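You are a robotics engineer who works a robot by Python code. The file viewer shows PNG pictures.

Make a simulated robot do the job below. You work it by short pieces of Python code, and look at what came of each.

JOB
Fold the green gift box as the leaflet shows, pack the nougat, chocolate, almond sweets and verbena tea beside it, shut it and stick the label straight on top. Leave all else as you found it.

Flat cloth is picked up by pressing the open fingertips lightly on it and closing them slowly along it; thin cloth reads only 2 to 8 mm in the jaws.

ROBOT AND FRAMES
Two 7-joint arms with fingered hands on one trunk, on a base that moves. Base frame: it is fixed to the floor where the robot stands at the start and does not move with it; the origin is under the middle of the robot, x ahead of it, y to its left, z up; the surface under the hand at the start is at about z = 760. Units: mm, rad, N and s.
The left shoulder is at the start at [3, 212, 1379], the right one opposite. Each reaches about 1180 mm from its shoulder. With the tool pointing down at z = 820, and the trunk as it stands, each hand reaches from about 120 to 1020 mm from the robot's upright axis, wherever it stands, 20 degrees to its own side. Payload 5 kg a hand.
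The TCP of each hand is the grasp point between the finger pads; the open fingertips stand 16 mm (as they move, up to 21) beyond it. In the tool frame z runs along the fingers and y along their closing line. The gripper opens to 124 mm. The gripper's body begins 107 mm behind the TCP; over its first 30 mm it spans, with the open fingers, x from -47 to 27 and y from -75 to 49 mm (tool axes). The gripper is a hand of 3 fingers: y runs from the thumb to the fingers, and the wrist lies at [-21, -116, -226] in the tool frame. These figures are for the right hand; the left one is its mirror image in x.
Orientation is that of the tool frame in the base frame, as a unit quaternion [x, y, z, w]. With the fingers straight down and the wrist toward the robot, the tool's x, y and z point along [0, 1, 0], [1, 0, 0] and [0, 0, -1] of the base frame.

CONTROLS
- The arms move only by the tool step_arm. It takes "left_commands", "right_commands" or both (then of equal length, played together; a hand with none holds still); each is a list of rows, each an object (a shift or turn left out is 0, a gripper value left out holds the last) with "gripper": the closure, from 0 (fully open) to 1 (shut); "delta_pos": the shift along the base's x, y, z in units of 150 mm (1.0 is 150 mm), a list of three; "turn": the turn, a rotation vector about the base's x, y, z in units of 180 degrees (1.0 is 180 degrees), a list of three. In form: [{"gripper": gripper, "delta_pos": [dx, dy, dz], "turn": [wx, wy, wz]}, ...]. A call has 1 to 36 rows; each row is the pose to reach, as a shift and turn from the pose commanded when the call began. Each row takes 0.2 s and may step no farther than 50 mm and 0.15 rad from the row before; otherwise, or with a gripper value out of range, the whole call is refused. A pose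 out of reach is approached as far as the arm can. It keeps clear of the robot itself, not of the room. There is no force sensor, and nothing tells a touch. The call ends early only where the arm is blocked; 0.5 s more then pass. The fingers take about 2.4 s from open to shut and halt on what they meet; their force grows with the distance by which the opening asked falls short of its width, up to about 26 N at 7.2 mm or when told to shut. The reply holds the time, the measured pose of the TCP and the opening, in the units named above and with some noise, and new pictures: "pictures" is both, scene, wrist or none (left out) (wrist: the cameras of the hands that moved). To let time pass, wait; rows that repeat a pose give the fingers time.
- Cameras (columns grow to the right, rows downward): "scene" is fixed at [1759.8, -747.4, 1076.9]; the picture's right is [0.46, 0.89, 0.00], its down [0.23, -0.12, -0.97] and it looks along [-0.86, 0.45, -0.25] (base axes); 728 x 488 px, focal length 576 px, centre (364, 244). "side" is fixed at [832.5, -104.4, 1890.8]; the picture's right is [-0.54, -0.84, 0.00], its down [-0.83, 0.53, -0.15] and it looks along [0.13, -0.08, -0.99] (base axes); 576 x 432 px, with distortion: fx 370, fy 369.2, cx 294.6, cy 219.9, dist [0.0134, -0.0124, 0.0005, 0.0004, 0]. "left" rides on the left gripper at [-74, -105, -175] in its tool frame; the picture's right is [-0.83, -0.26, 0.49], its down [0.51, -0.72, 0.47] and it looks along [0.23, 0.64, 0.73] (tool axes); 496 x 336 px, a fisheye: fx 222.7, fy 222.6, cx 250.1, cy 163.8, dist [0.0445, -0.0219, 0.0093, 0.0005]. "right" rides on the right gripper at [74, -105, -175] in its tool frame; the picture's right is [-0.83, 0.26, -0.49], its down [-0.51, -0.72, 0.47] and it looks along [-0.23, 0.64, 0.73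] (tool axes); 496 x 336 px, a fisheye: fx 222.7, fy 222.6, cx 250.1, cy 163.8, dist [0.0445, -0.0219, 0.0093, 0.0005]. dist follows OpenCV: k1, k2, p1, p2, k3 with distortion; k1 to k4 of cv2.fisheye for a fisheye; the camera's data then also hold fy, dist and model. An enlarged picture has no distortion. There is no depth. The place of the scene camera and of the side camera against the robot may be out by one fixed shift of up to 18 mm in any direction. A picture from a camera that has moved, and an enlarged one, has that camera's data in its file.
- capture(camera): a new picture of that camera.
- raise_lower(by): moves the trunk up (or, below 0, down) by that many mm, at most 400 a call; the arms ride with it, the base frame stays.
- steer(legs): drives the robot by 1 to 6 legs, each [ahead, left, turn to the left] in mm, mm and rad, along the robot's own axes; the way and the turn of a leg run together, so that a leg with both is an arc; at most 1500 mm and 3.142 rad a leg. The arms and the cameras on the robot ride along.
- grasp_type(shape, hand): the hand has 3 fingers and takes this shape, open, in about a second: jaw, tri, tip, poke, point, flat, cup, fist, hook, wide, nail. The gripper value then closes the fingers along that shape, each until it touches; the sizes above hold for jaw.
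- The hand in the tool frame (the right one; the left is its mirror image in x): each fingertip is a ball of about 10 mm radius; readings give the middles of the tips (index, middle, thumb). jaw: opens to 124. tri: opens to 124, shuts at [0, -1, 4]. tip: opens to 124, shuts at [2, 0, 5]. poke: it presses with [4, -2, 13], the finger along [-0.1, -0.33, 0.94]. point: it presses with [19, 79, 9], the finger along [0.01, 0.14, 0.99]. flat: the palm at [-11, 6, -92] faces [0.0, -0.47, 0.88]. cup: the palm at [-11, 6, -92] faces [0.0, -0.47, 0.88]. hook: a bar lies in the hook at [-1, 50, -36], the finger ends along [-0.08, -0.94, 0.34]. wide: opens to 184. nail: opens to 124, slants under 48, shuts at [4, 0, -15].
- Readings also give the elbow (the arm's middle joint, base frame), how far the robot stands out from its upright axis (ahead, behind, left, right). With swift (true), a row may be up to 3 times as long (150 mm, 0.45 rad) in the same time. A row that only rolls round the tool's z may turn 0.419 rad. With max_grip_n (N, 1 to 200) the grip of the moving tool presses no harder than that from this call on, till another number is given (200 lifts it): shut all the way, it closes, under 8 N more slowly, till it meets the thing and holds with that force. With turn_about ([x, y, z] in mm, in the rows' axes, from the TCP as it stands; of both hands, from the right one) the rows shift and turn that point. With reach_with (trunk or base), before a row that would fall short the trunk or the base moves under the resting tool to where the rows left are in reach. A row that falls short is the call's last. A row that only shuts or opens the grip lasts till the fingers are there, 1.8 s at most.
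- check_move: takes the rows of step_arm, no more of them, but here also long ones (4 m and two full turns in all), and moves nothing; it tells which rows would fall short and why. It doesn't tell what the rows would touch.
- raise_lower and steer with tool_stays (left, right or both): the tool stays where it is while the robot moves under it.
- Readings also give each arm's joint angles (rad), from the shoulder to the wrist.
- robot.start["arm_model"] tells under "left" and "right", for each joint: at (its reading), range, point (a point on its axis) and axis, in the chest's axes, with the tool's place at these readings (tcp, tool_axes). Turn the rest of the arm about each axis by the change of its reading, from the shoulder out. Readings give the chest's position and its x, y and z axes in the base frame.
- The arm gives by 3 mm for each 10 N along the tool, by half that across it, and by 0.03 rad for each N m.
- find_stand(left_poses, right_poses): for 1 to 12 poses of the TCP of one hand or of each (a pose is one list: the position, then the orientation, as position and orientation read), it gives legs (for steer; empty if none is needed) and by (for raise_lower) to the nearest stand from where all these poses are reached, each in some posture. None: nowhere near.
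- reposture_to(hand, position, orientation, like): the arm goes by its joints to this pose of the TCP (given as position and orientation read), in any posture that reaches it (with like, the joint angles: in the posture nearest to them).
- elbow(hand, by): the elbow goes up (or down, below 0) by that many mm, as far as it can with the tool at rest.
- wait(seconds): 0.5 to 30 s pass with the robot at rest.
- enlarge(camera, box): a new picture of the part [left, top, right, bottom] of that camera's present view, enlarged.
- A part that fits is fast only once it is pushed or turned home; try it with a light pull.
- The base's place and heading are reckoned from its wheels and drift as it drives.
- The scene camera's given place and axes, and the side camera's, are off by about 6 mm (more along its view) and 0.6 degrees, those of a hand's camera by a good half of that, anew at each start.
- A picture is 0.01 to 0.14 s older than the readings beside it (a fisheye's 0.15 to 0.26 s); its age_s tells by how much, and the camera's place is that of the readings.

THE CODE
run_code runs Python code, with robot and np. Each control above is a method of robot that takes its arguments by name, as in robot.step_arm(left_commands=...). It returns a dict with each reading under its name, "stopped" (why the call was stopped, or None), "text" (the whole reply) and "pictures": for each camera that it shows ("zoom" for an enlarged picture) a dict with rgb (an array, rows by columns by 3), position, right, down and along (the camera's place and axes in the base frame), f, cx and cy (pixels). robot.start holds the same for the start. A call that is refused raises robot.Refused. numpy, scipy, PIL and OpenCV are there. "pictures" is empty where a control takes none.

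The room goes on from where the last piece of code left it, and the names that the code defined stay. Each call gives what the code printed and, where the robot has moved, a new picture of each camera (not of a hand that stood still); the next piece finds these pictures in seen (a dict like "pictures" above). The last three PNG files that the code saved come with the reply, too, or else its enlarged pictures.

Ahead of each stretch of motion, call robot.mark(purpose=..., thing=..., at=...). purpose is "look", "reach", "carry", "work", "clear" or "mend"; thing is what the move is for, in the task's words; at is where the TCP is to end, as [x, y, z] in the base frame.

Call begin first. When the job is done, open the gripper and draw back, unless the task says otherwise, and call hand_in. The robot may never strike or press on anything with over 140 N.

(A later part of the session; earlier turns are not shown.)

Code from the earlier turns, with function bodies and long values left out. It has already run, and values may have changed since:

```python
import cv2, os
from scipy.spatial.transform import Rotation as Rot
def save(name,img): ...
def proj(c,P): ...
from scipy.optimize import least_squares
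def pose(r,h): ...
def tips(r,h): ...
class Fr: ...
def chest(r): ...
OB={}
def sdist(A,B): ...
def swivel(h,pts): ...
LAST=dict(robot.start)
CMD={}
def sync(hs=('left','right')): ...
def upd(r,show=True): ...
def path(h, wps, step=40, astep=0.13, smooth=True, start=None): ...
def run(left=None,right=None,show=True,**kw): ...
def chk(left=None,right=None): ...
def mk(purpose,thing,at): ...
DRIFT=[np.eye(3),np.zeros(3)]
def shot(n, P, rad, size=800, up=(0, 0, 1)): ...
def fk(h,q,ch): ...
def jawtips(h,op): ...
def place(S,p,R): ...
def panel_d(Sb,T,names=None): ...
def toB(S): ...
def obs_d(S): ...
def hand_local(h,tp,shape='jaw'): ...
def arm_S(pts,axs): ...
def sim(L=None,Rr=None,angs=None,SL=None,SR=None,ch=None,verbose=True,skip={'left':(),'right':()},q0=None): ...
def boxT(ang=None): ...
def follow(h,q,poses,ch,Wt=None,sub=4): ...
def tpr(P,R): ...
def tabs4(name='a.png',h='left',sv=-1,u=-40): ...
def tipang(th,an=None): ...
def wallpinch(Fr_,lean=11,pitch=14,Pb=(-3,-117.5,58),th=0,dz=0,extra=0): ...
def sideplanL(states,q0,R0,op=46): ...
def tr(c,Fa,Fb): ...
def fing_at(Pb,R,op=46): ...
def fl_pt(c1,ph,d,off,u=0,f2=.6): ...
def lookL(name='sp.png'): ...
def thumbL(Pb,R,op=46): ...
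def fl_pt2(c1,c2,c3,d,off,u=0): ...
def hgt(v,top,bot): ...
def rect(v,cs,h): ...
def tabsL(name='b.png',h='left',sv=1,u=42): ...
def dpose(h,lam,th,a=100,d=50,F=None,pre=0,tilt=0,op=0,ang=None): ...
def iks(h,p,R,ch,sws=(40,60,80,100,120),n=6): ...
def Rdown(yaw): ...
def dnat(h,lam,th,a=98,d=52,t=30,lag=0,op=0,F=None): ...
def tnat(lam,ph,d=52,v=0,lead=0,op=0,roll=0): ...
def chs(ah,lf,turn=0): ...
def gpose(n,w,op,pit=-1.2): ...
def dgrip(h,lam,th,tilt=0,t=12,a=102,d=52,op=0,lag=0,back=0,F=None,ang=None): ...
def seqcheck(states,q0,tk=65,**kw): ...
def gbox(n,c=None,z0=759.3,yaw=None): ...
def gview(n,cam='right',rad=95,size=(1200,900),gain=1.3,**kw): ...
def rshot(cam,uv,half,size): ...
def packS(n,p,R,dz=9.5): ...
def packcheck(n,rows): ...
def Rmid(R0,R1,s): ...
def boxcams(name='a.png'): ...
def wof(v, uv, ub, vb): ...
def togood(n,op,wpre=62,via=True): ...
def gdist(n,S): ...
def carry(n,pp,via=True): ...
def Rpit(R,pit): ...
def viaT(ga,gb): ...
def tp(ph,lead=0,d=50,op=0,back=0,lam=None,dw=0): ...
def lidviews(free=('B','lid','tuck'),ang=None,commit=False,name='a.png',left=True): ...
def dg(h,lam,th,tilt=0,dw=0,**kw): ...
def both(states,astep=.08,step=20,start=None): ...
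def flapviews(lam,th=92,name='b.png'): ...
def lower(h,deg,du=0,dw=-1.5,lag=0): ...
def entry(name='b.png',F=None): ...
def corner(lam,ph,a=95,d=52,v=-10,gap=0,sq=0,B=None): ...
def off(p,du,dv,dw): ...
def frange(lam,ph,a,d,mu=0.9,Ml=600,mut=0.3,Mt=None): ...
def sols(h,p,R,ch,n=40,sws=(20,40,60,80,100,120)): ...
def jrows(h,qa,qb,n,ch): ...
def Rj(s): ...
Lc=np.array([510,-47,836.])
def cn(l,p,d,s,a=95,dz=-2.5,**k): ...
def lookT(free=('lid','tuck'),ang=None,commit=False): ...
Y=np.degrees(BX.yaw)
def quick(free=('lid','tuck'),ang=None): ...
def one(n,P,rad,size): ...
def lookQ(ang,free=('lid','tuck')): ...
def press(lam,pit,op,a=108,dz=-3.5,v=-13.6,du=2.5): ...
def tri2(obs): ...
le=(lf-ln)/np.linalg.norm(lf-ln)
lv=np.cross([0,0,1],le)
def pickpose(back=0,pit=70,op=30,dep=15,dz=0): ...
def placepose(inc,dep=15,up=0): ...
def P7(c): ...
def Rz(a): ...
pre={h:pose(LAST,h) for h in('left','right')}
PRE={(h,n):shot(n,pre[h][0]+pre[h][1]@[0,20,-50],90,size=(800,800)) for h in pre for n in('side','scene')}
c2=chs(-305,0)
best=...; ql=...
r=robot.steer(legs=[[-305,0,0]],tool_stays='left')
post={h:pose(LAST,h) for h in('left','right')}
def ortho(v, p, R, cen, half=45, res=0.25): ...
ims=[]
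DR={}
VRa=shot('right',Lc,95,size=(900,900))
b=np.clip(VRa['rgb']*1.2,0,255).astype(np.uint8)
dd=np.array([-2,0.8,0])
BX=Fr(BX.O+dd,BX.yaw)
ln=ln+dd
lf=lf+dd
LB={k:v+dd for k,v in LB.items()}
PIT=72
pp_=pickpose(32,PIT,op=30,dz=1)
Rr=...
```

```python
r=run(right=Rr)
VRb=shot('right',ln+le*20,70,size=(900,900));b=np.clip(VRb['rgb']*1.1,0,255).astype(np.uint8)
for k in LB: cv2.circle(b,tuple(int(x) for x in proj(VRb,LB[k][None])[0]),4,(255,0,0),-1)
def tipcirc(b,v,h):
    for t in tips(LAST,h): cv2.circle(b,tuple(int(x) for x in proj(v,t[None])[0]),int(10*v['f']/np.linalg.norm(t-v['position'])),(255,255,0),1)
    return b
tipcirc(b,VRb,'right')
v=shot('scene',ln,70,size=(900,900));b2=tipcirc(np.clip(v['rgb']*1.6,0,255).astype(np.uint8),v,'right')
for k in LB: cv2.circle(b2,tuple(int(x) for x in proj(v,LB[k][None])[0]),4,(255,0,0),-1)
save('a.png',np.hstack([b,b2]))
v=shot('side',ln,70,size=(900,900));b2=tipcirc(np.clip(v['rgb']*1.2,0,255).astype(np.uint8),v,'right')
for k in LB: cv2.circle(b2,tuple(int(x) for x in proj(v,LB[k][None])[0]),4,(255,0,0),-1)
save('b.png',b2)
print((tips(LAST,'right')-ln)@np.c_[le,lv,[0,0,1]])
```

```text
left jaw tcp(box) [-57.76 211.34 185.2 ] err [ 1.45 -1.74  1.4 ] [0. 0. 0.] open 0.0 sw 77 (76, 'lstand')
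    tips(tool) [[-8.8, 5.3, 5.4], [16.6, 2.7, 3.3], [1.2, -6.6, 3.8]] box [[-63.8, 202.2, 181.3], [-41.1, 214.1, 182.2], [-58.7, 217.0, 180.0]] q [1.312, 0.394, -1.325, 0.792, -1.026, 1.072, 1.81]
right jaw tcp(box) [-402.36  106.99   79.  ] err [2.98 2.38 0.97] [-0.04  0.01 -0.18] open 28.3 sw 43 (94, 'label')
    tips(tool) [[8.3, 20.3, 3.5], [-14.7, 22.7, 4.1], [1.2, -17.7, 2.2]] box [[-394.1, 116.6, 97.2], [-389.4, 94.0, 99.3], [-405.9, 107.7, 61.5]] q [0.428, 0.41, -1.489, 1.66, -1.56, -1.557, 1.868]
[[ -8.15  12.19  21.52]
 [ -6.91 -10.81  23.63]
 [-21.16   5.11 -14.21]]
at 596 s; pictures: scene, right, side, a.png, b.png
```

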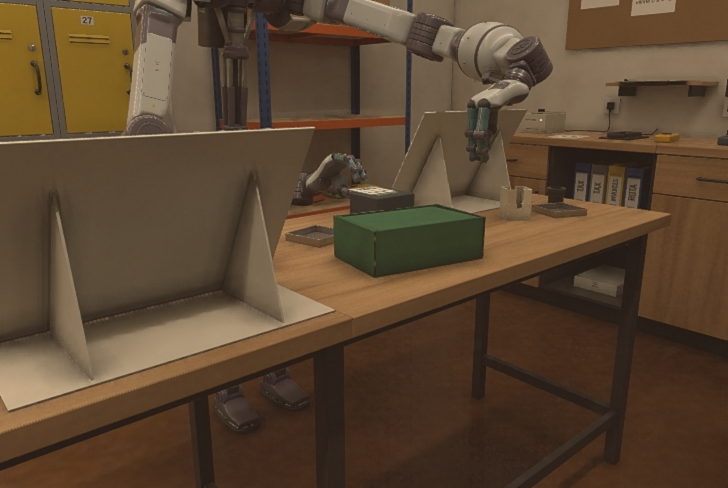

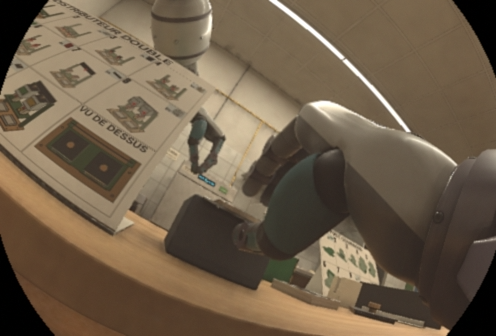

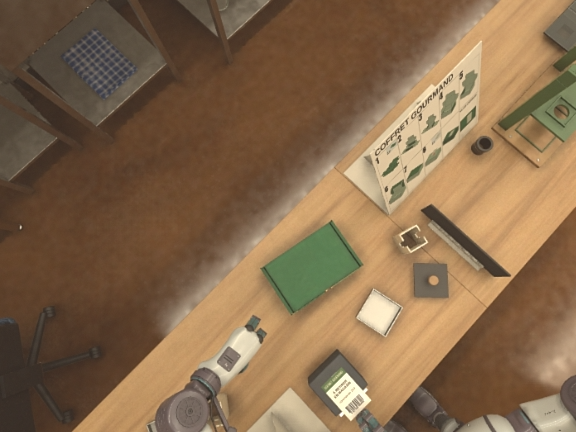

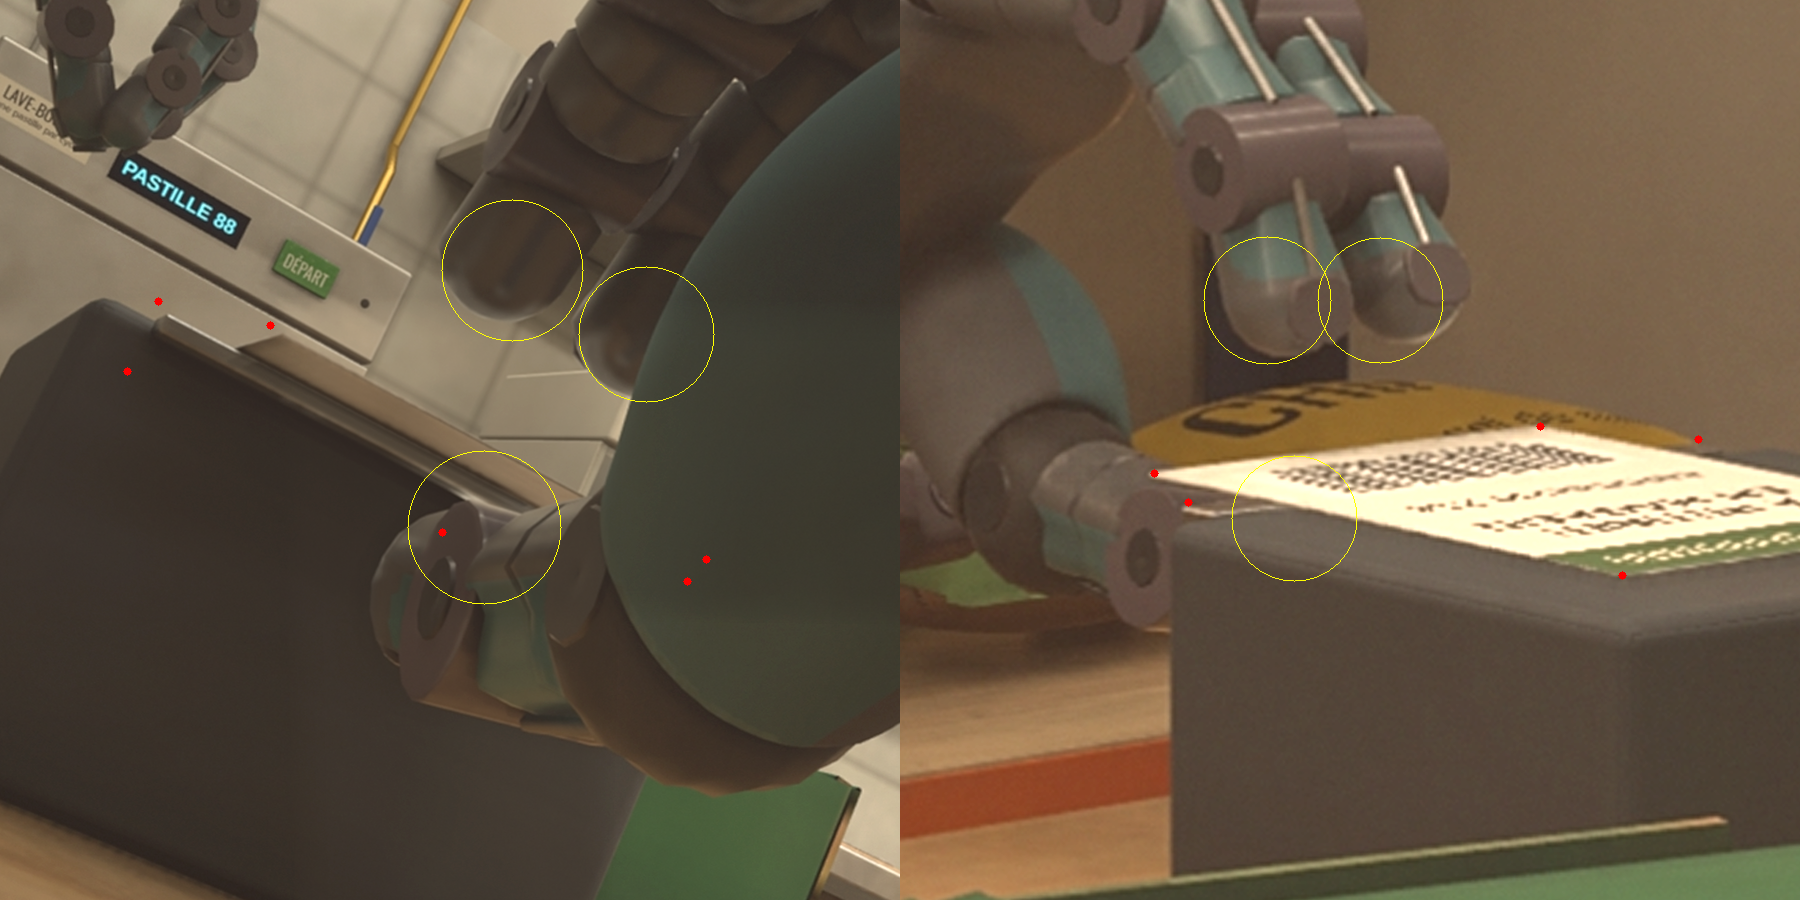

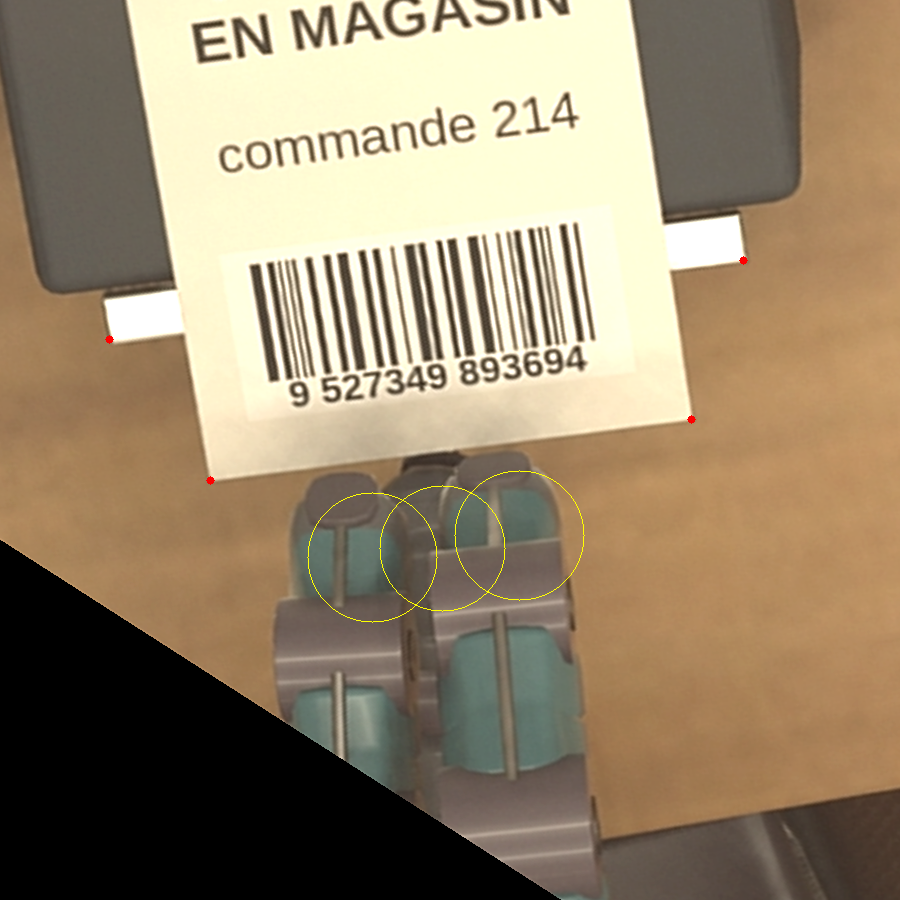

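```python
cp=pickpose(0,PIT,op=30,dep=12,dz=-1.5);cp[0]=cp[0]-lv*4.5
Rr=path('right',[(cp[0],cp[1],1-26/124)],step=12)
r=run(right=Rr+[[cp[0],cp[1],1.0]],max_grip_n=12)
vr=one('right',ln+le*30,80,(900,900));v=shot('scene',ln+le*40,80,size=(900,900))
save('a.png',np.hstack([np.clip(vr['rgb']*1.3,0,255).astype(np.uint8),np.clip(v['rgb']*1.4,0,255).astype(np.uint8)]))
v=shot('side',ln+le*40,80,size=(900,900));save('b.png',np.clip(v['rgb'],0,255).astype(np.uint8))
print((tips(LAST,'right')-ln)@np.c_[le,lv,[0,0,1]])
```

```text
left jaw tcp(box) [-58.34 212.16 184.3 ] err [ 0.87 -0.93  0.5 ] [-0.12  0.08 -0.15] open 0.0 sw 77 (75, 'lstand')
    tips(tool) [[-8.8, 5.3, 5.4], [16.6, 2.7, 3.3], [1.2, -6.6, 3.8]] box [[-64.4, 203.1, 180.4], [-41.7, 214.9, 181.3], [-59.3, 217.8, 179.1]] q [1.311, 0.394, -1.325, 0.792, -1.026, 1.072, 1.81]
right jaw tcp(box) [-373.6   105.37   77.8 ] err [2.4  0.9  2.27] [-0.04  0.01 -0.18] open 0.0 sw 46 (66, 'label')
    tips(tool) [[7.9, 8.9, 4.6], [-16.3, 9.1, 5.4], [-0.2, -9.0, 2.6]] box [[-367.7, 114.2, 84.8], [-363.4, 90.4, 84.8], [-373.9, 105.1, 68.4]] q [0.461, 0.414, -1.48, 1.634, -1.529, -1.536, 1.895]
[[ 17.57   5.91   9.13]
 [ 18.32 -18.29   9.09]
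 [ 10.11  -2.17  -7.26]]
at 605 s; pictures: scene, right, side, a.png, b.png
```

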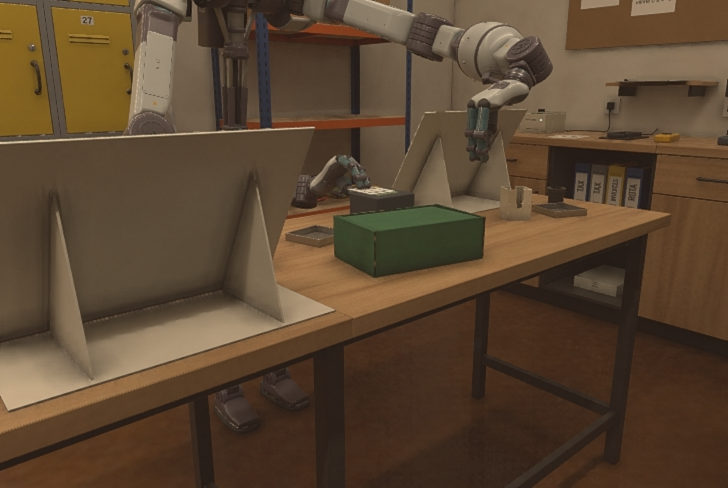

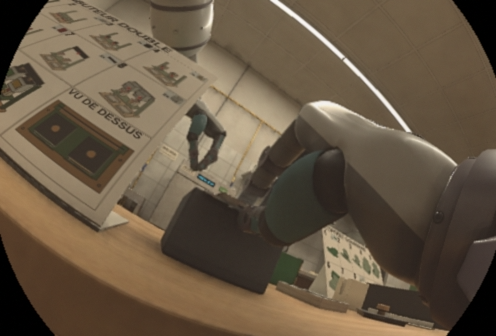

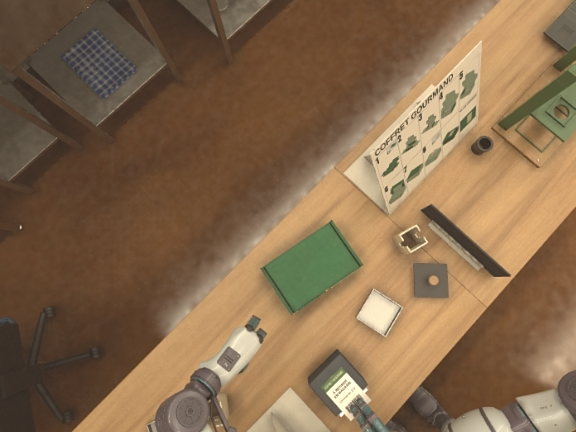

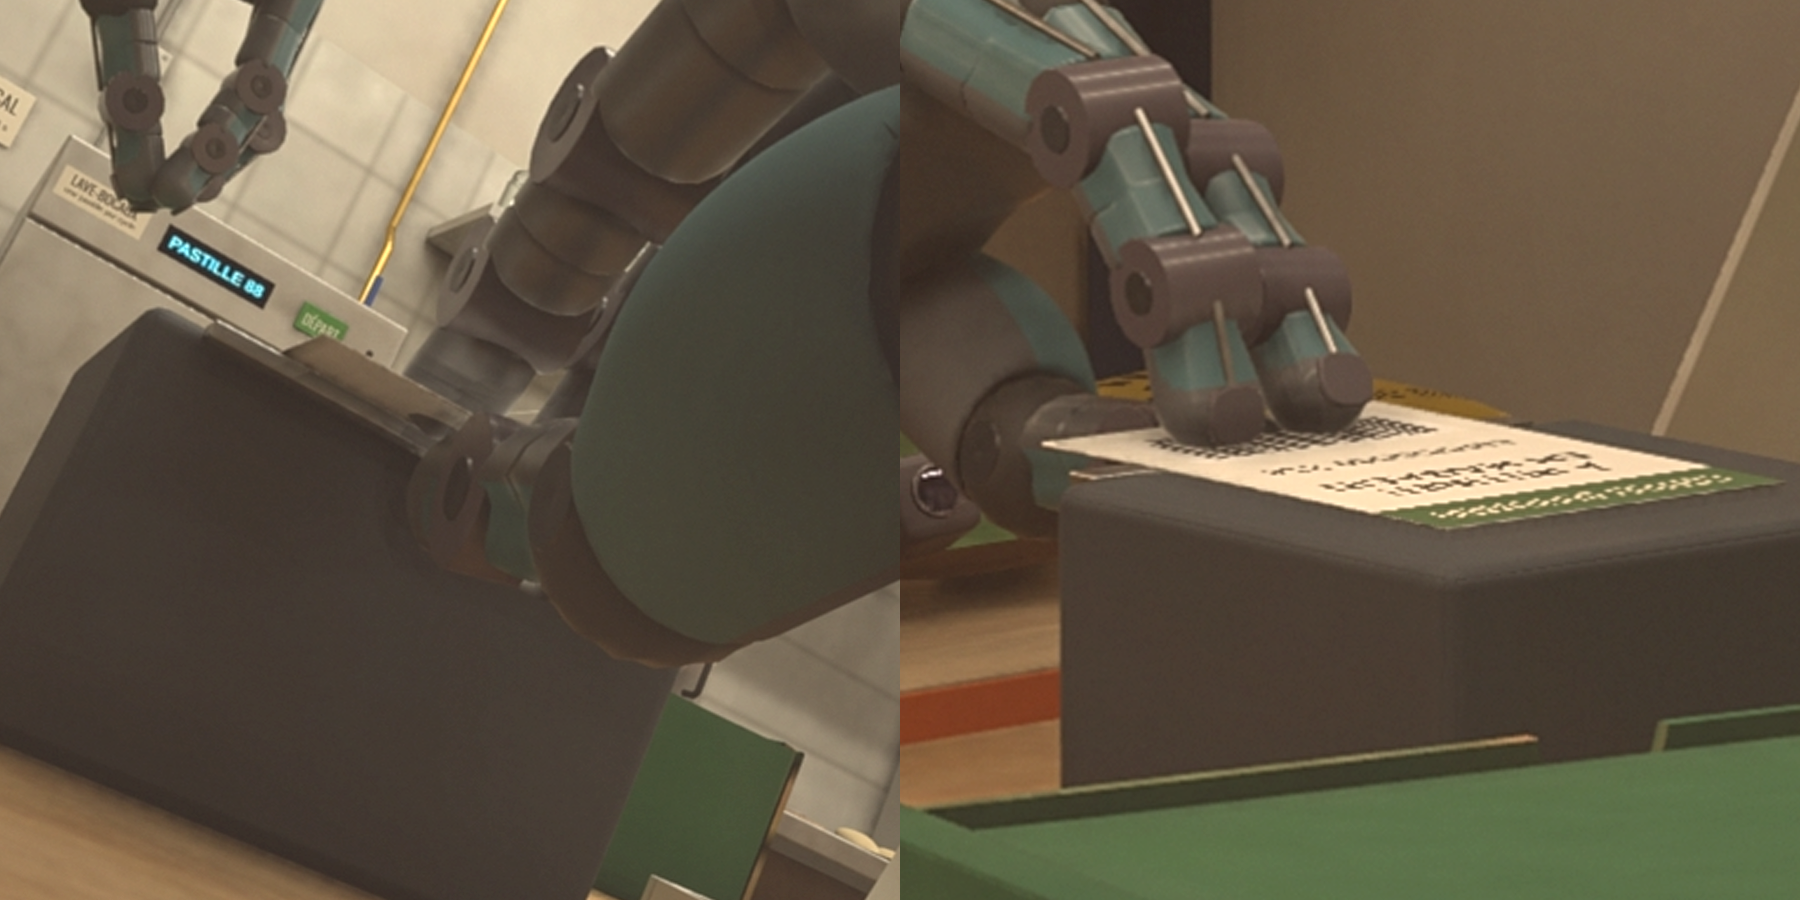

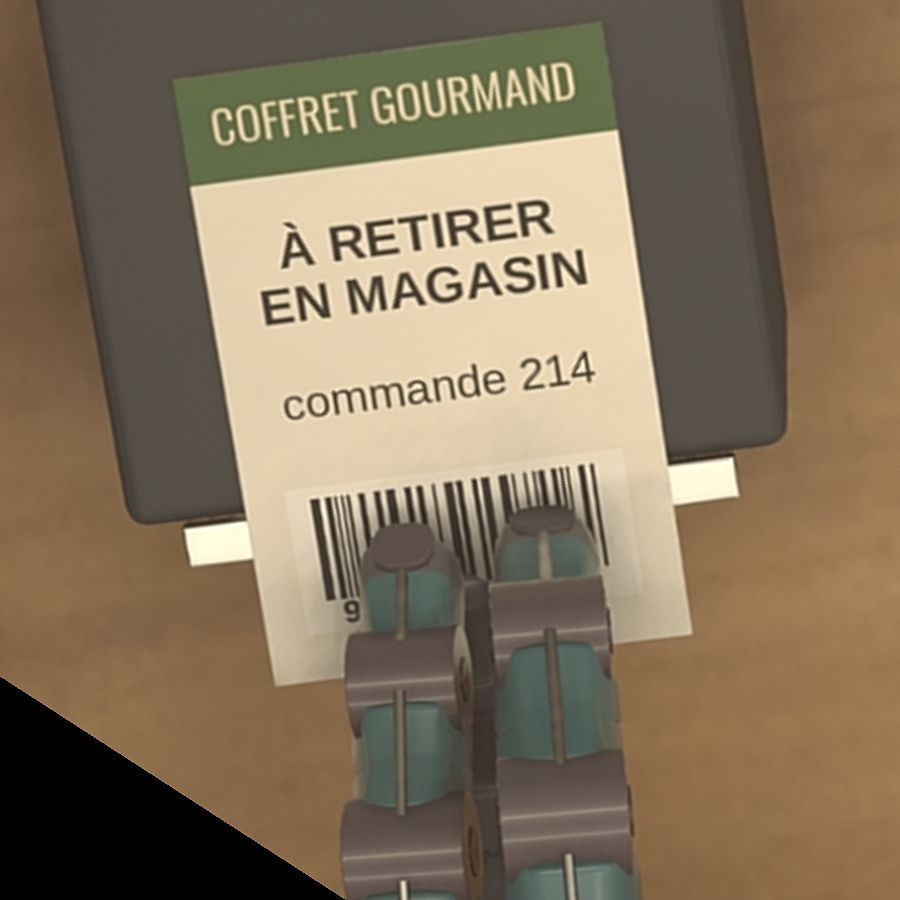

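```python
c=CMD['right']
Rr=[[c[0]-le*b_+[0,0,z_],c[1],1.0] for b_,z_ in[(2,6),(5,15),(10,26),(16,38),(22,50)]]
mk('carry','label',placepose(30)[0])
r=run(right=Rr)
vr=one('right',ln+le*30+[0,0,30],100,(900,900));v=shot('scene',ln+le*40+[0,0,20],90,size=(900,900))
save('a.png',np.hstack([np.clip(vr['rgb']*1.3,0,255).astype(np.uint8),np.clip(v['rgb']*1.4,0,255).astype(np.uint8)]))
vs=shot('side',ln+le*40+[0,0,20],90,size=(900,900));vl=shot('left',ln+le*30+[0,0,30],100,size=(900,900));save('b.png',np.clip(np.hstack([vs['rgb'],vl['rgb']*1.2]),0,255).astype(np.uint8))
```

```text
left jaw tcp(box) [-58.55 211.67 183.4 ] err [ 0.66 -1.42 -0.4 ] [-0.23  0.06 -0.15] open 0.0 sw 77 (75, 'lstand')
    tips(tool) [[-8.8, 5.3, 5.4], [16.6, 2.7, 3.3], [1.2, -6.6, 3.8]] box [[-64.6, 202.6, 179.5], [-41.9, 214.4, 180.4], [-59.5, 217.3, 178.2]] q [1.312, 0.394, -1.325, 0.792, -1.026, 1.072, 1.81]
right jaw tcp(box) [-396.6   102.22  127.1 ] err [1.16 1.02 1.57] [-0.02 -0.1  -0.07] open 0.0 sw 43 (95, 'label')
    tips(tool) [[8.7, 6.9, 4.3], [-15.8, 7.8, 3.8], [-0.2, -9.0, 2.6]] box [[-391.7, 111.7, 132.3], [-388.3, 87.5, 133.4], [-396.9, 102.0, 117.7]] q [0.443, 0.452, -1.468, 1.791, -1.534, -1.532, 1.777]
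at 617 s; pictures: scene, right, side, a.png, b.png
```

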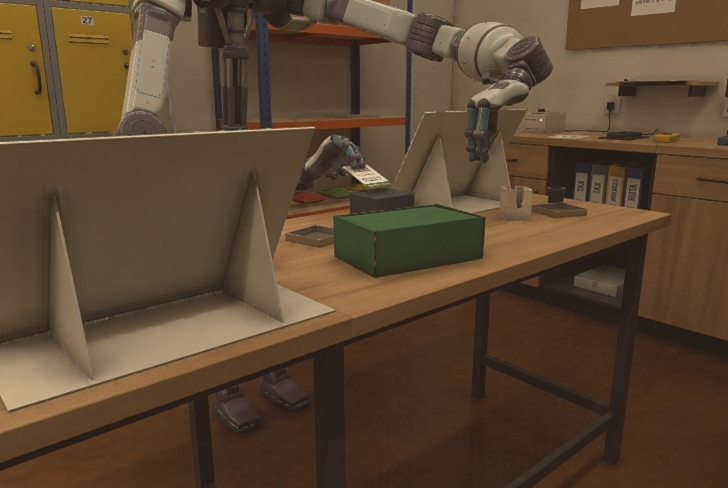

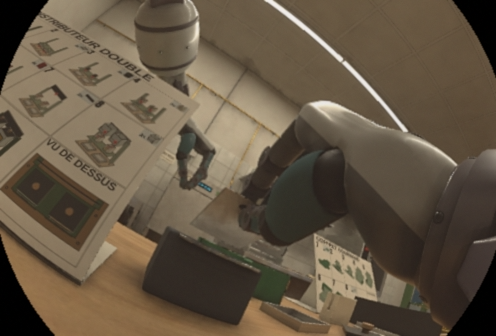

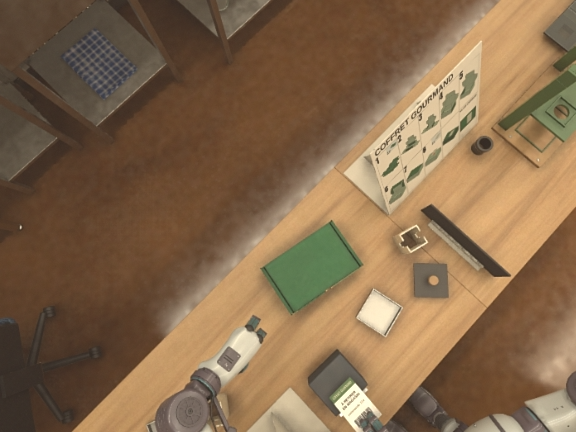

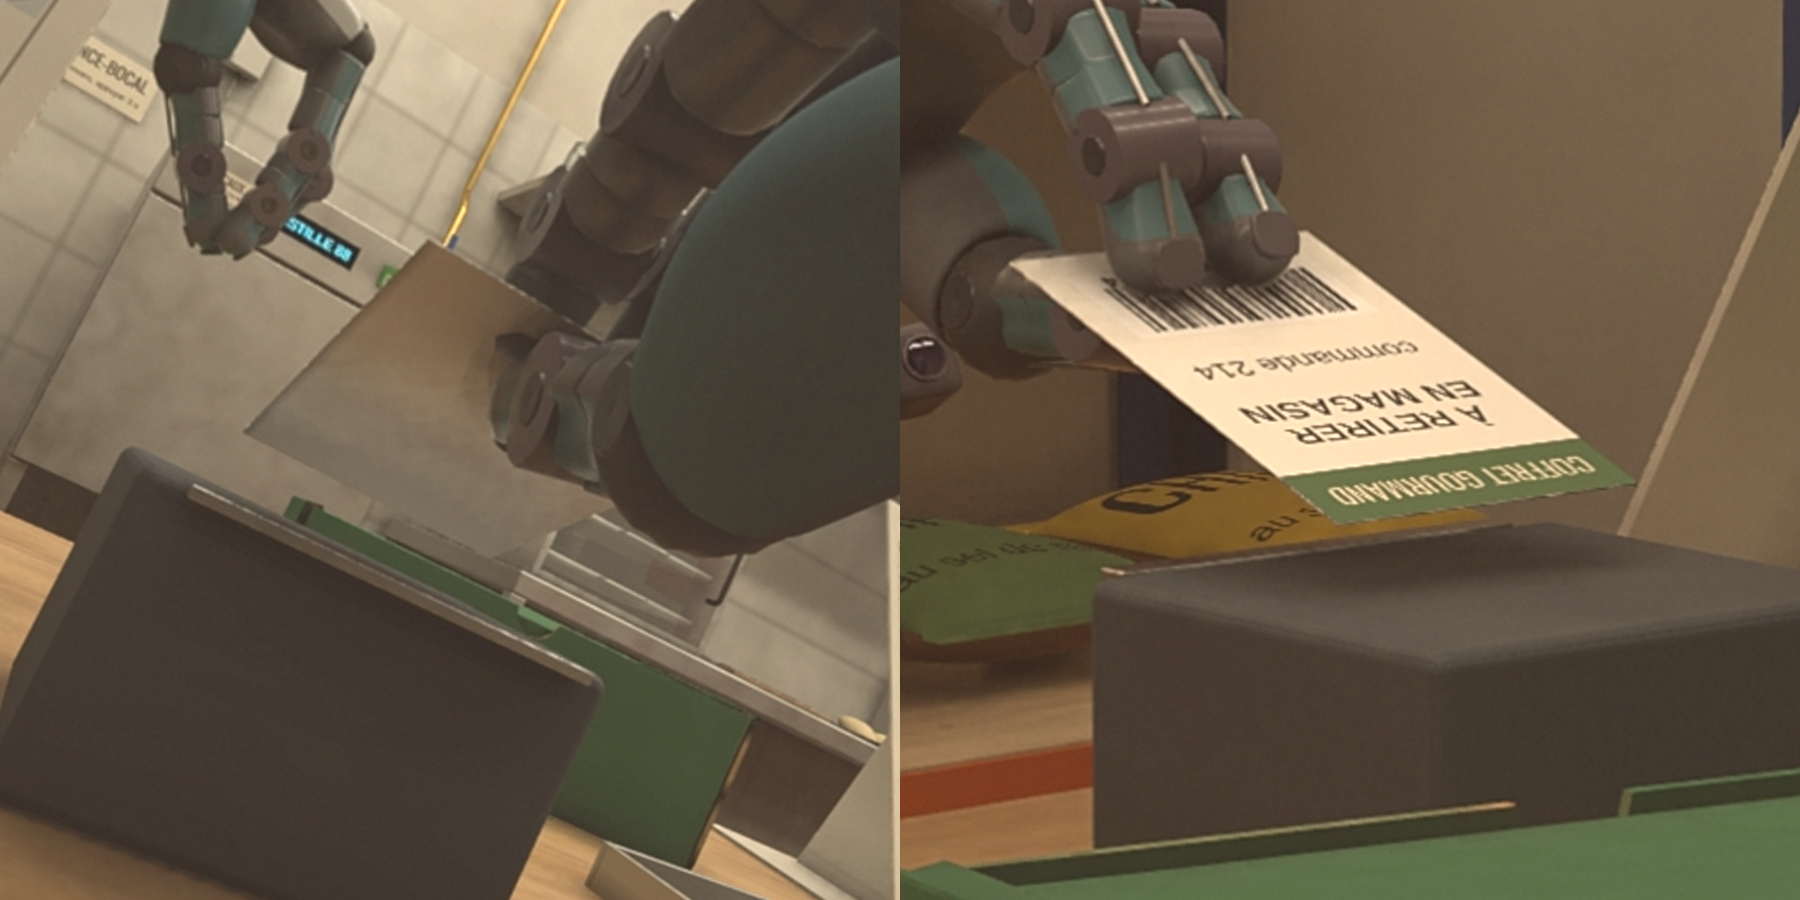

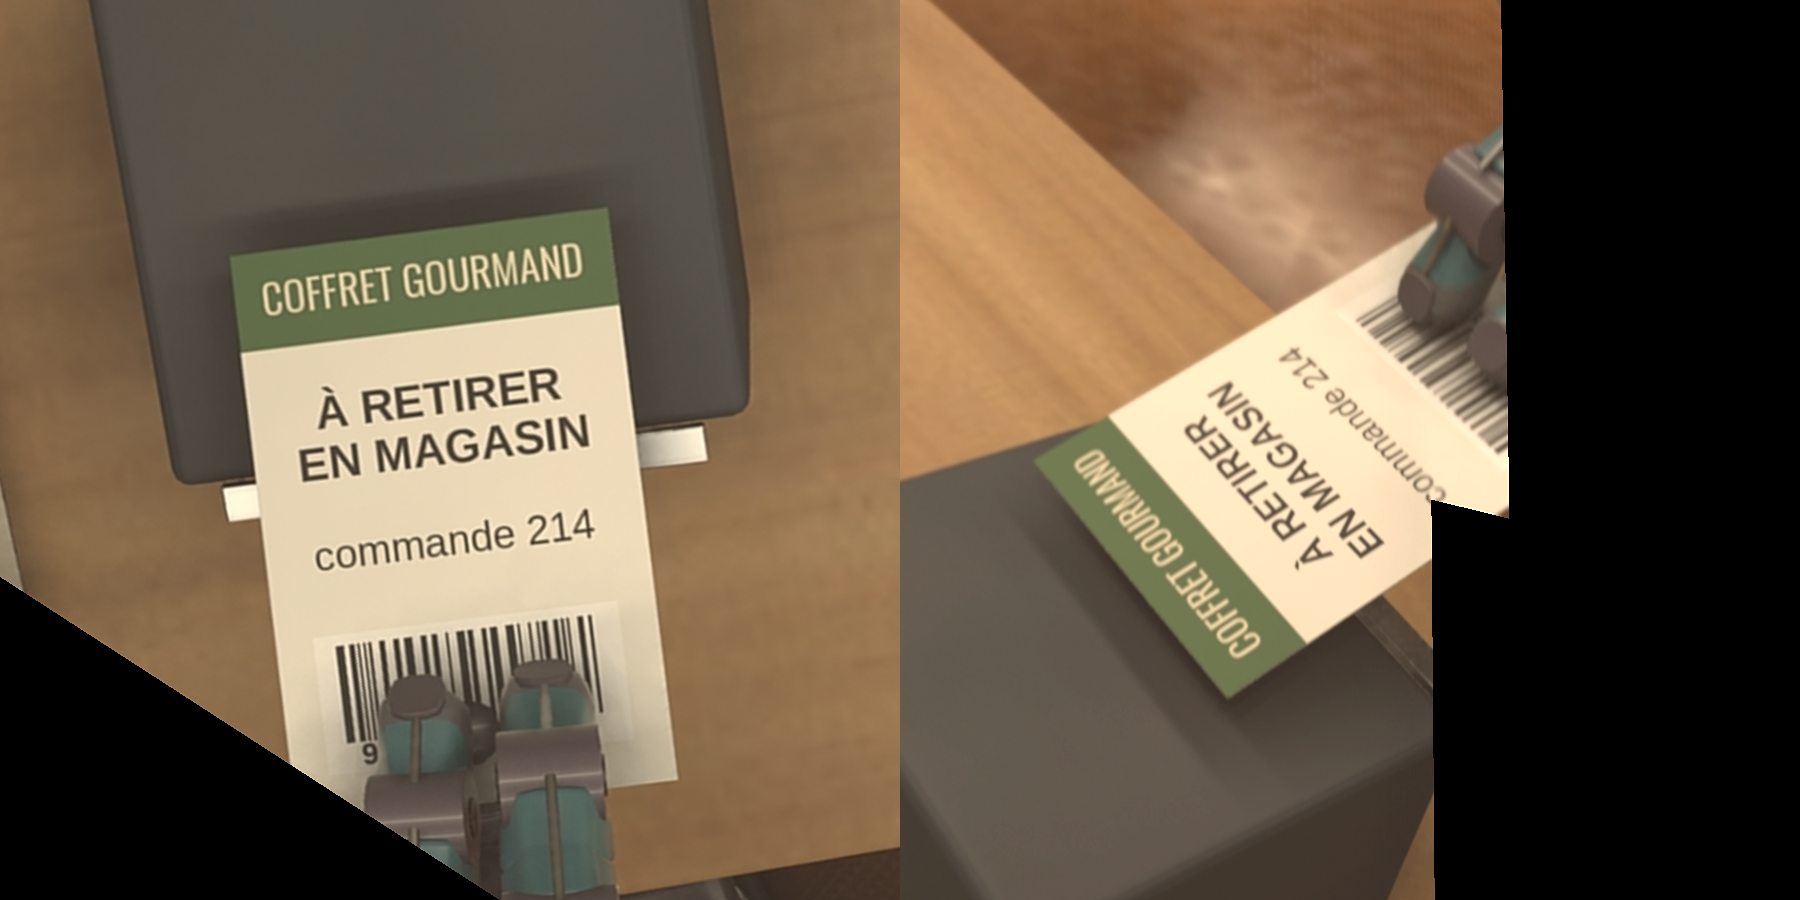

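```python
LC={'nl':(-57,38),'nr':(-57,-38),'fl':(57,38),'fr':(57,-38)}
def fitlab(obs,p0,R0,wz=None):
    def rs(x):
        R=Rot.from_rotvec(x[3:]).as_matrix()@R0;o=[]
        for c,d,wt in obs:
            for k,uv in d.items():
                P=p0+x[:3]+R@np.array([*LC[k],0.]);o.append((proj(c,P[None])[0]-uv)*np.linalg.norm(P-c['position'])/c['f']*wt)
        return np.concatenate(o)
    so=least_squares(rs,np.zeros(6));print('res',so.fun.round(1))
    return p0+so.x[:3],Rot.from_rotvec(so.x[3:]).as_matrix()@R0
pR,RR=pose(LAST,'right')
obs=[(v,{'nr':(109,262),'nl':(405,231),'fr':(438,525),'fl':(736,484)},1),(vs,{'fl':(231,256),'fr':(608,208),'nr':(678,779)},1)]
pl,Rl_=fitlab(obs,pR+RR[:,2]*45,np.c_[RR[:,2],RR[:,0],RR[:,1]])
print(pl,'yaw %.1f incl %.1f roll %.1f'%(np.degrees(np.arctan2(Rl_[1,0],Rl_[0,0])),np.degrees(np.arcsin(-Rl_[2,0])),np.degrees(np.arcsin(Rl_[2,1]))))
cR=CMD['right'];LT=((pl-cR[0])@cR[1],cR[1].T@Rl_);print('in cmd tool',LT[0],LT[1].round(3));print('in read tool',(pl-pR)@RR)
print('tips in label',((tips(LAST,'right')-pl)@Rl_).round(1))
for k,uv in{'nl':(429,240),'fl':(244,432)}.items(): print(k,proj(vr,(pl+Rl_@np.array([*LC[k],0.]))[None])[0],uv)
```

```text
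res [ 0.3  0.   0.1  0.1 -0.2 -0.   0.3  0.  -0.1  0.2  0.1 -0.1  0.4  0.2]
[493.53 -54.05 869.77] yaw 10.3 incl 20.9 roll 0.5
in cmd tool [ 2.31 -0.46 47.33] [[ 0.    1.   -0.01]
 [-0.05  0.01  1.  ]
 [ 1.   -0.    0.05]]
in read tool [ 1.53 -2.43 46.58]
tips in label [[-42.7   7.4   7.1]
 [-43.3 -17.1   8.2]
 [-43.6  -1.7  -8.8]]
nl [418.69 232.49] (429, 240)
fl [235.54 429.14] (244, 432)
at 617 s; pictures: none, as the robot has not moved
```

```python
OB.pop('label',None);ch=chest(LAST)
Tl=boxT()['lid'];lidc=Tl[0]@np.array([158+75,0,0])+Tl[1];print('lid centre',lidc,'slope',Tl[0][:,0])
def lidw(u): return lidc[2]+(u-lidc[0])*Tl[0][2,0]/Tl[0][0,0]
UE=lidc[0]+57
def labpose(inc,gap=0,du=0,dv=0,dyaw=0,LT_=None):
    t_,Rt=LT_ or LT
    Rl=Rz(BX.yaw+np.radians(dyaw))@Rot.from_euler('y',inc,degrees=True).as_matrix();pc_=BX.w([UE+du,dv,lidw(UE)+gap])-Rl[:,0]*57
    R=Rl@Rt.T;return [pc_-R@t_,R,1.]
for inc in(22,25,28,31):
    c=labpose(inc);q=follow('right',LAST['right_joint angles'],[a[:2] for a in path('right',[c])],ch)[-1];pts,axs=fk('right',q,ch)[2:]
    SR_=np.vstack([place(hand_local('right',jawtips('right',-3)),c[0],c[1]),arm_S(pts,axs)]);od=obs_d(SR_);pd=panel_d(toB(SR_),boxT())
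    print(inc,BX.b(c[0]).round(),{k:(int(od[list(OB).index(k)].min()),int(od[list(OB).index(k)].argmin())) for k in('disp','tray','table')},{k:int(pd[k].min()) for k in('lid','F')},'cam',toB(SR_)[32,:3].round())
    if inc==28: SRk=SR_
print(BX.b(OB['disp'][0]))
for yw,pt in[(-40,35),(-50,25),(-50,35),(-55,30),(-60,25),(-60,35),(-50,45)]:
    R=Rpit(Rdown(Y+yw),pt);p=BX.w([UE-6,0,lidw(UE)+14.5])-R@np.array([-5,1,3.5])
    q=follow('left',LAST['left_joint angles'],[a[:2] for a in path('left',[(p,R,1.)])],ch)[-1];pp,_,pts,axs=fk('left',q,ch)
    SL_=np.vstack([place(hand_local('left',jawtips('left',0)),p,R),arm_S(pts,axs)]);od=obs_d(SL_)
    print(yw,pt,q.round(2),'e %.1f'%np.linalg.norm(pp-p),'between %.0f'%sdist(SL_,SRk),'obs %.0f'%od[:,23:].min(),list(OB)[int(od[:,23:].min(1).argmin())])
```

```text
lid centre [ 0.58  0.   81.59] slope [-1.    0.   -0.03]
22 [-40.  -2. 121.] {'disp': (-22, 32), 'tray': (4, 51), 'table': (19, 51)} {'lid': 17, 'F': 17} cam [-253.   72.   73.]
25 [-38.  -2. 126.] {'disp': (-6, 32), 'tray': (20, 51), 'table': (36, 51)} {'lid': 23, 'F': 24} cam [-253.   72.   89.]
28 [-35.  -2. 130.] {'disp': (10, 32), 'tray': (36, 51), 'table': (54, 51)} {'lid': 29, 'F': 30} cam [-252.   72.  106.]
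31 [-33.  -2. 135.] {'disp': (26, 32), 'tray': (53, 51), 'table': (71, 51)} {'lid': 35, 'F': 36} cam [-251.   72.  122.]
[-291.24  119.74   37.7 ]
-40 35 [ 1.06  0.05 -1.03  0.6  -0.93  0.42  1.63] e 0.0 between 17 obs -50 lstand
-50 25 [ 1.23 -0.12 -1.12  0.18 -0.91  0.72  1.57] e 3.2 between 30 obs 17 lstand
-50 35 [ 1.19 -0.14 -0.93  0.1  -0.79  0.8   1.29] e 9.5 between 30 obs -11 lstand
-55 30 [ 1.29 -0.07 -1.97  0.19  0.15  0.74  1.32] e 26.8 between 36 obs 6 lstand
-60 25 [ 1.24 -0.2   0.28  0.09 -2.28  0.97  1.43] e 29.7 between 42 obs 29 lstand
-60 35 [ 1.08 -0.25  0.5   0.37 -2.38  1.07  1.4 ] e 28.6 between 42 obs -1 lstand
-50 45 [ 1.12 -0.07 -0.98  0.23 -0.52  0.8   1.12] e 10.7 between 32 obs -47 lstand
at 617 s; pictures: none, as the robot has not moved
```

```python
def pinpose(yw,pt,up=0,u=None,v=0,w=None):
    R=Rpit(Rdown(Y+yw),pt);return [BX.w([UE-6 if u is None else u,v,(lidw(UE)+14.5 if w is None else w)+up])-R@np.array([-5,1,3.5]),R,1.]
for fw in(150,200,240):
    c2=chs(fw,0);ql=np.array(LAST['left_joint angles'])
    for s_ in np.linspace(0,1,8)[1:]: ql=follow('left',ql,[CMD['left'][:2]],chs(fw*s_,0))[-1]
    sh=c2[0]-ch[0];hv=labpose(28,gap=45,du=-25);R1=path('right',[(CMD['right'][0]+[10,-45,45],None,None),(hv[0]-sh,hv[1],1.)])
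    qr=follow('right',LAST['right_joint angles'],[a[:2] for a in R1],ch)[-1];qr=follow('right',qr,[a[:2] for a in path('right',[labpose(28)],start=hv)],c2)[-1];pts,axs=fk('right',qr,c2)[2:]
    c=labpose(28);SRk=np.vstack([place(hand_local('right',jawtips('right',-3)),c[0],c[1]),arm_S(pts,axs)]);od=obs_d(SRk)
    print(fw,'R',qr.round(2),'sw %.0f'%swivel('right',pts),{k:int(od[i].min()) for i,k in enumerate(OB) if od[i].min()<60})
    for yw,pt in[(-50,30),(-60,30),(-70,30)]:
        p,R,_=pinpose(yw,pt)
        q=follow('left',ql,[a[:2] for a in path('left',[(p,R,1.)])],c2)[-1];pp,_,pts,axs=fk('left',q,c2)
        SL_=np.vstack([place(hand_local('left',jawtips('left',0)),p,R),arm_S(pts,axs)]);od=obs_d(SL_)
        print('   ',yw,pt,q.round(2),'e %.1f'%np.linalg.norm(pp-p),'between %.0f'%sdist(SL_,SRk),'obs %.0f'%od[:,23:].min(),list(OB)[int(od[:,23:].min(1).argmin())],'sw %.0f'%swivel('left',pts))
```

```text
150 R [ 0.59  0.64 -1.27  1.72 -1.19 -1.35  1.89] sw 66 {'disp': 10, 'tray': 36, 'table': 53}
    -50 30 [ 1.06  0.36 -1.38  1.22 -1.24  0.27  2.21] e 0.0 between 30 obs -5 lstand sw 73
    -60 30 [ 1.03  0.3  -1.24  1.08 -1.06  0.54  1.87] e 0.0 between 42 obs -11 lstand sw 66
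    -70 30 [ 1.06  0.23 -1.2   0.91 -0.96  0.78  1.67] e 0.0 between 52 obs 5 lstand sw 64
200 R [ 0.53  0.68 -1.29  1.81 -1.22 -1.41  1.87] sw 66 {'disp': 10, 'tray': 36, 'table': 53}
    -50 30 [ 1.13  0.43 -1.57  1.38 -1.49  0.11  2.57] e 0.0 between 30 obs 31 lstand sw 82
    -60 30 [ 1.01  0.38 -1.31  1.27 -1.15  0.43  2.01] e 0.0 between 42 obs 3 lstand sw 69
    -70 30 [ 1.01  0.32 -1.24  1.14 -1.02  0.67  1.78] e 0.0 between 52 obs 2 lstand sw 66
240 R [ 0.49  0.71 -1.31  1.87 -1.26 -1.46  1.85] sw 65 {'disp': 10, 'tray': 36, 'table': 53}
    -50 30 [ 1.02  0.47 -1.44  1.5  -2.    0.19  2.97] e 0.0 between 30 obs 11 lstand sw 74
    -60 30 [ 1.    0.44 -1.37  1.4  -1.24  0.35  2.13] e 0.0 between 42 obs 8 lstand sw 72
    -70 30 [ 0.99  0.39 -1.28  1.28 -1.07  0.6   1.86] e 0.0 between 52 obs 5 lstand sw 68
at 617 s; pictures: none, as the robot has not moved
```

```python
for fw in(120,180,240):
    c2=chs(fw,0);ql=np.array(LAST['left_joint angles'])
    for s_ in np.linspace(0,1,8)[1:]: ql=follow('left',ql,[CMD['left'][:2]],chs(fw*s_,0))[-1]
    print(fw,ql.round(2),'sw %.0f'%swivel('left',fk('left',ql,c2)[2]))
    for yw,pt in[(-55,20),(-65,20),(-75,20),(-55,12),(-65,12)]:
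        p,R,_=pinpose(yw,pt)
        q=follow('left',ql,[a[:2] for a in path('left',[(p,R,1.)])],c2)[-1];pp,_,pts,axs=fk('left',q,c2)
        SL_=np.vstack([place(hand_local('left',jawtips('left',0)),p,R),arm_S(pts,axs)]);od=obs_d(SL_)
        print('   ',yw,pt,q.round(2),'e %.1f'%np.linalg.norm(pp-p),'between %.0f'%sdist(SL_,SRk),'obs %.0f'%od[:,23:].min(),list(OB)[int(od[:,23:].min(1).argmin())],'sw %.0f'%swivel('left',pts))
```

```text
120 [ 1.25  0.67 -1.39  1.36 -1.12  0.86  2.07] sw 83
    -55 20 [ 1.18  0.26 -1.44  1.03 -1.24  0.48  2.23] e 0.0 between 36 obs 37 lstand sw 77
    -65 20 [ 1.16  0.19 -1.34  0.88 -1.1   0.7   1.92] e 0.0 between 46 obs 37 lstand sw 71
    -75 20 [ 1.18  0.1  -1.29  0.67 -1.02  0.93  1.68] e 0.0 between 55 obs 49 lstand sw 69
    -55 12 [ 1.26  0.22 -1.55  1.01 -1.35  0.53  2.43] e 0.0 between 39 obs 70 lstand sw 83
    -65 12 [ 1.24  0.17 -1.45  0.87 -1.2   0.72  2.09] e 0.0 between 46 obs 69 lstand sw 77
180 [ 1.24  0.77 -1.43  1.56 -1.18  0.77  2.17] sw 85
    -55 20 [ 1.2   0.36 -1.55  1.27 -1.43  0.36  2.52] e 0.0 between 36 obs 61 lstand sw 82
    -65 20 [ 1.14  0.32 -1.41  1.15 -1.21  0.58  2.11] e 0.0 between 46 obs 48 lstand sw 75
    -75 20 [ 1.14  0.25 -1.35  1.01 -1.09  0.79  1.86] e 0.0 between 55 obs 48 lstand sw 72
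    -55 12 [ 1.28  0.32 -1.63  1.25 -1.56  0.45  2.72] e 0.0 between 39 obs 92 lstand sw 86
    -65 12 [ 1.23  0.29 -1.52  1.15 -1.33  0.61  2.31] e 0.0 between 46 obs 83 lstand sw 81
240 [ 1.23  0.86 -1.47  1.74 -1.26  0.7   2.27] sw 87
    -55 20 [ 1.19  0.43 -1.6   1.47 -1.79  0.31  2.9 ] e 0.0 between 36 obs 77 lstand sw 83
    -65 20 [ 1.14  0.4  -1.49  1.37 -1.35  0.47  2.31] e 0.0 between 46 obs 64 lstand sw 78
    -75 20 [ 1.12  0.35 -1.41  1.26 -1.18  0.68  2.01] e 0.0 between 55 obs 53 lstand sw 74
    -55 12 [ 1.17  0.39 -1.51  1.45 -1.9   0.53  2.97] e 0.0 between 39 obs 73 lstand sw 78
    -65 12 [ 1.24  0.37 -1.59  1.37 -1.49  0.53  2.54] e 0.0 between 46 obs 98 lstand sw 83
at 617 s; pictures: none, as the robot has not moved
```

```python
FW=170;c2=chs(FW,0);sh=c2[0]-ch[0];hv=labpose(28,gap=40,du=-12)
R1=path('right',[(CMD['right'][0]+[25,-35,35],Rmid(CMD['right'][1],hv[1],.3),None),(hv[0]-sh,hv[1],1.)],step=38)
q=sim(None,R1);chk(right=R1)
best=(1e9,)
for s_ in np.linspace(0,1,9):
    p_,R_,pr,ar=fk('right',q['right'],chs(FW*s_,0));Sx=np.vstack([place(hand_local('right',jawtips('right',0)),p_,R_),arm_S(pr,ar)]);od=obs_d(Sx);j=np.unravel_index(np.argmin(od),od.shape);best=min(best,(round(od[j]),s_,int(j[1]),list(OB)[j[0]]))
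print(best,[ (a[0]+a[1]@(LT[0]+LT[1][:,0]*57)).round().tolist() for a in R1])
```

```text
left obs (75, 0, 46, 'lstand') box (116, 0, 0, 'SL') ikerr 0.0 lim 0.76 |q6|min 1.07 sw end 78 q [ 1.31  0.4  -1.33  0.8  -1.03  1.07  1.81]
right obs (65, 0, 16, 'disp') box (147, 6, 16, 'F') ikerr 0.0 lim 0.48 |q6|min 1.39 sw end 65 q [ 0.57  0.69 -1.26  1.86 -1.17 -1.39  1.8 ]
between 249 at 6 of 7
check: every row is in reach
right fingertips at the last pose, as now bent (base frame): [[646.0, -191.0, 936.0], [646.0, -216.0, 937.0], [638.0, -200.0, 922.0]]
(50, np.float64(0.5), 32, 'disp') [[560.0, -70.0, 874.0], [579.0, -94.0, 882.0], [602.0, -116.0, 883.0], [628.0, -137.0, 884.0], [659.0, -158.0, 884.0], [693.0, -177.0, 884.0], [731.0, -195.0, 882.0]]
at 619 s; pictures: scene, side
```

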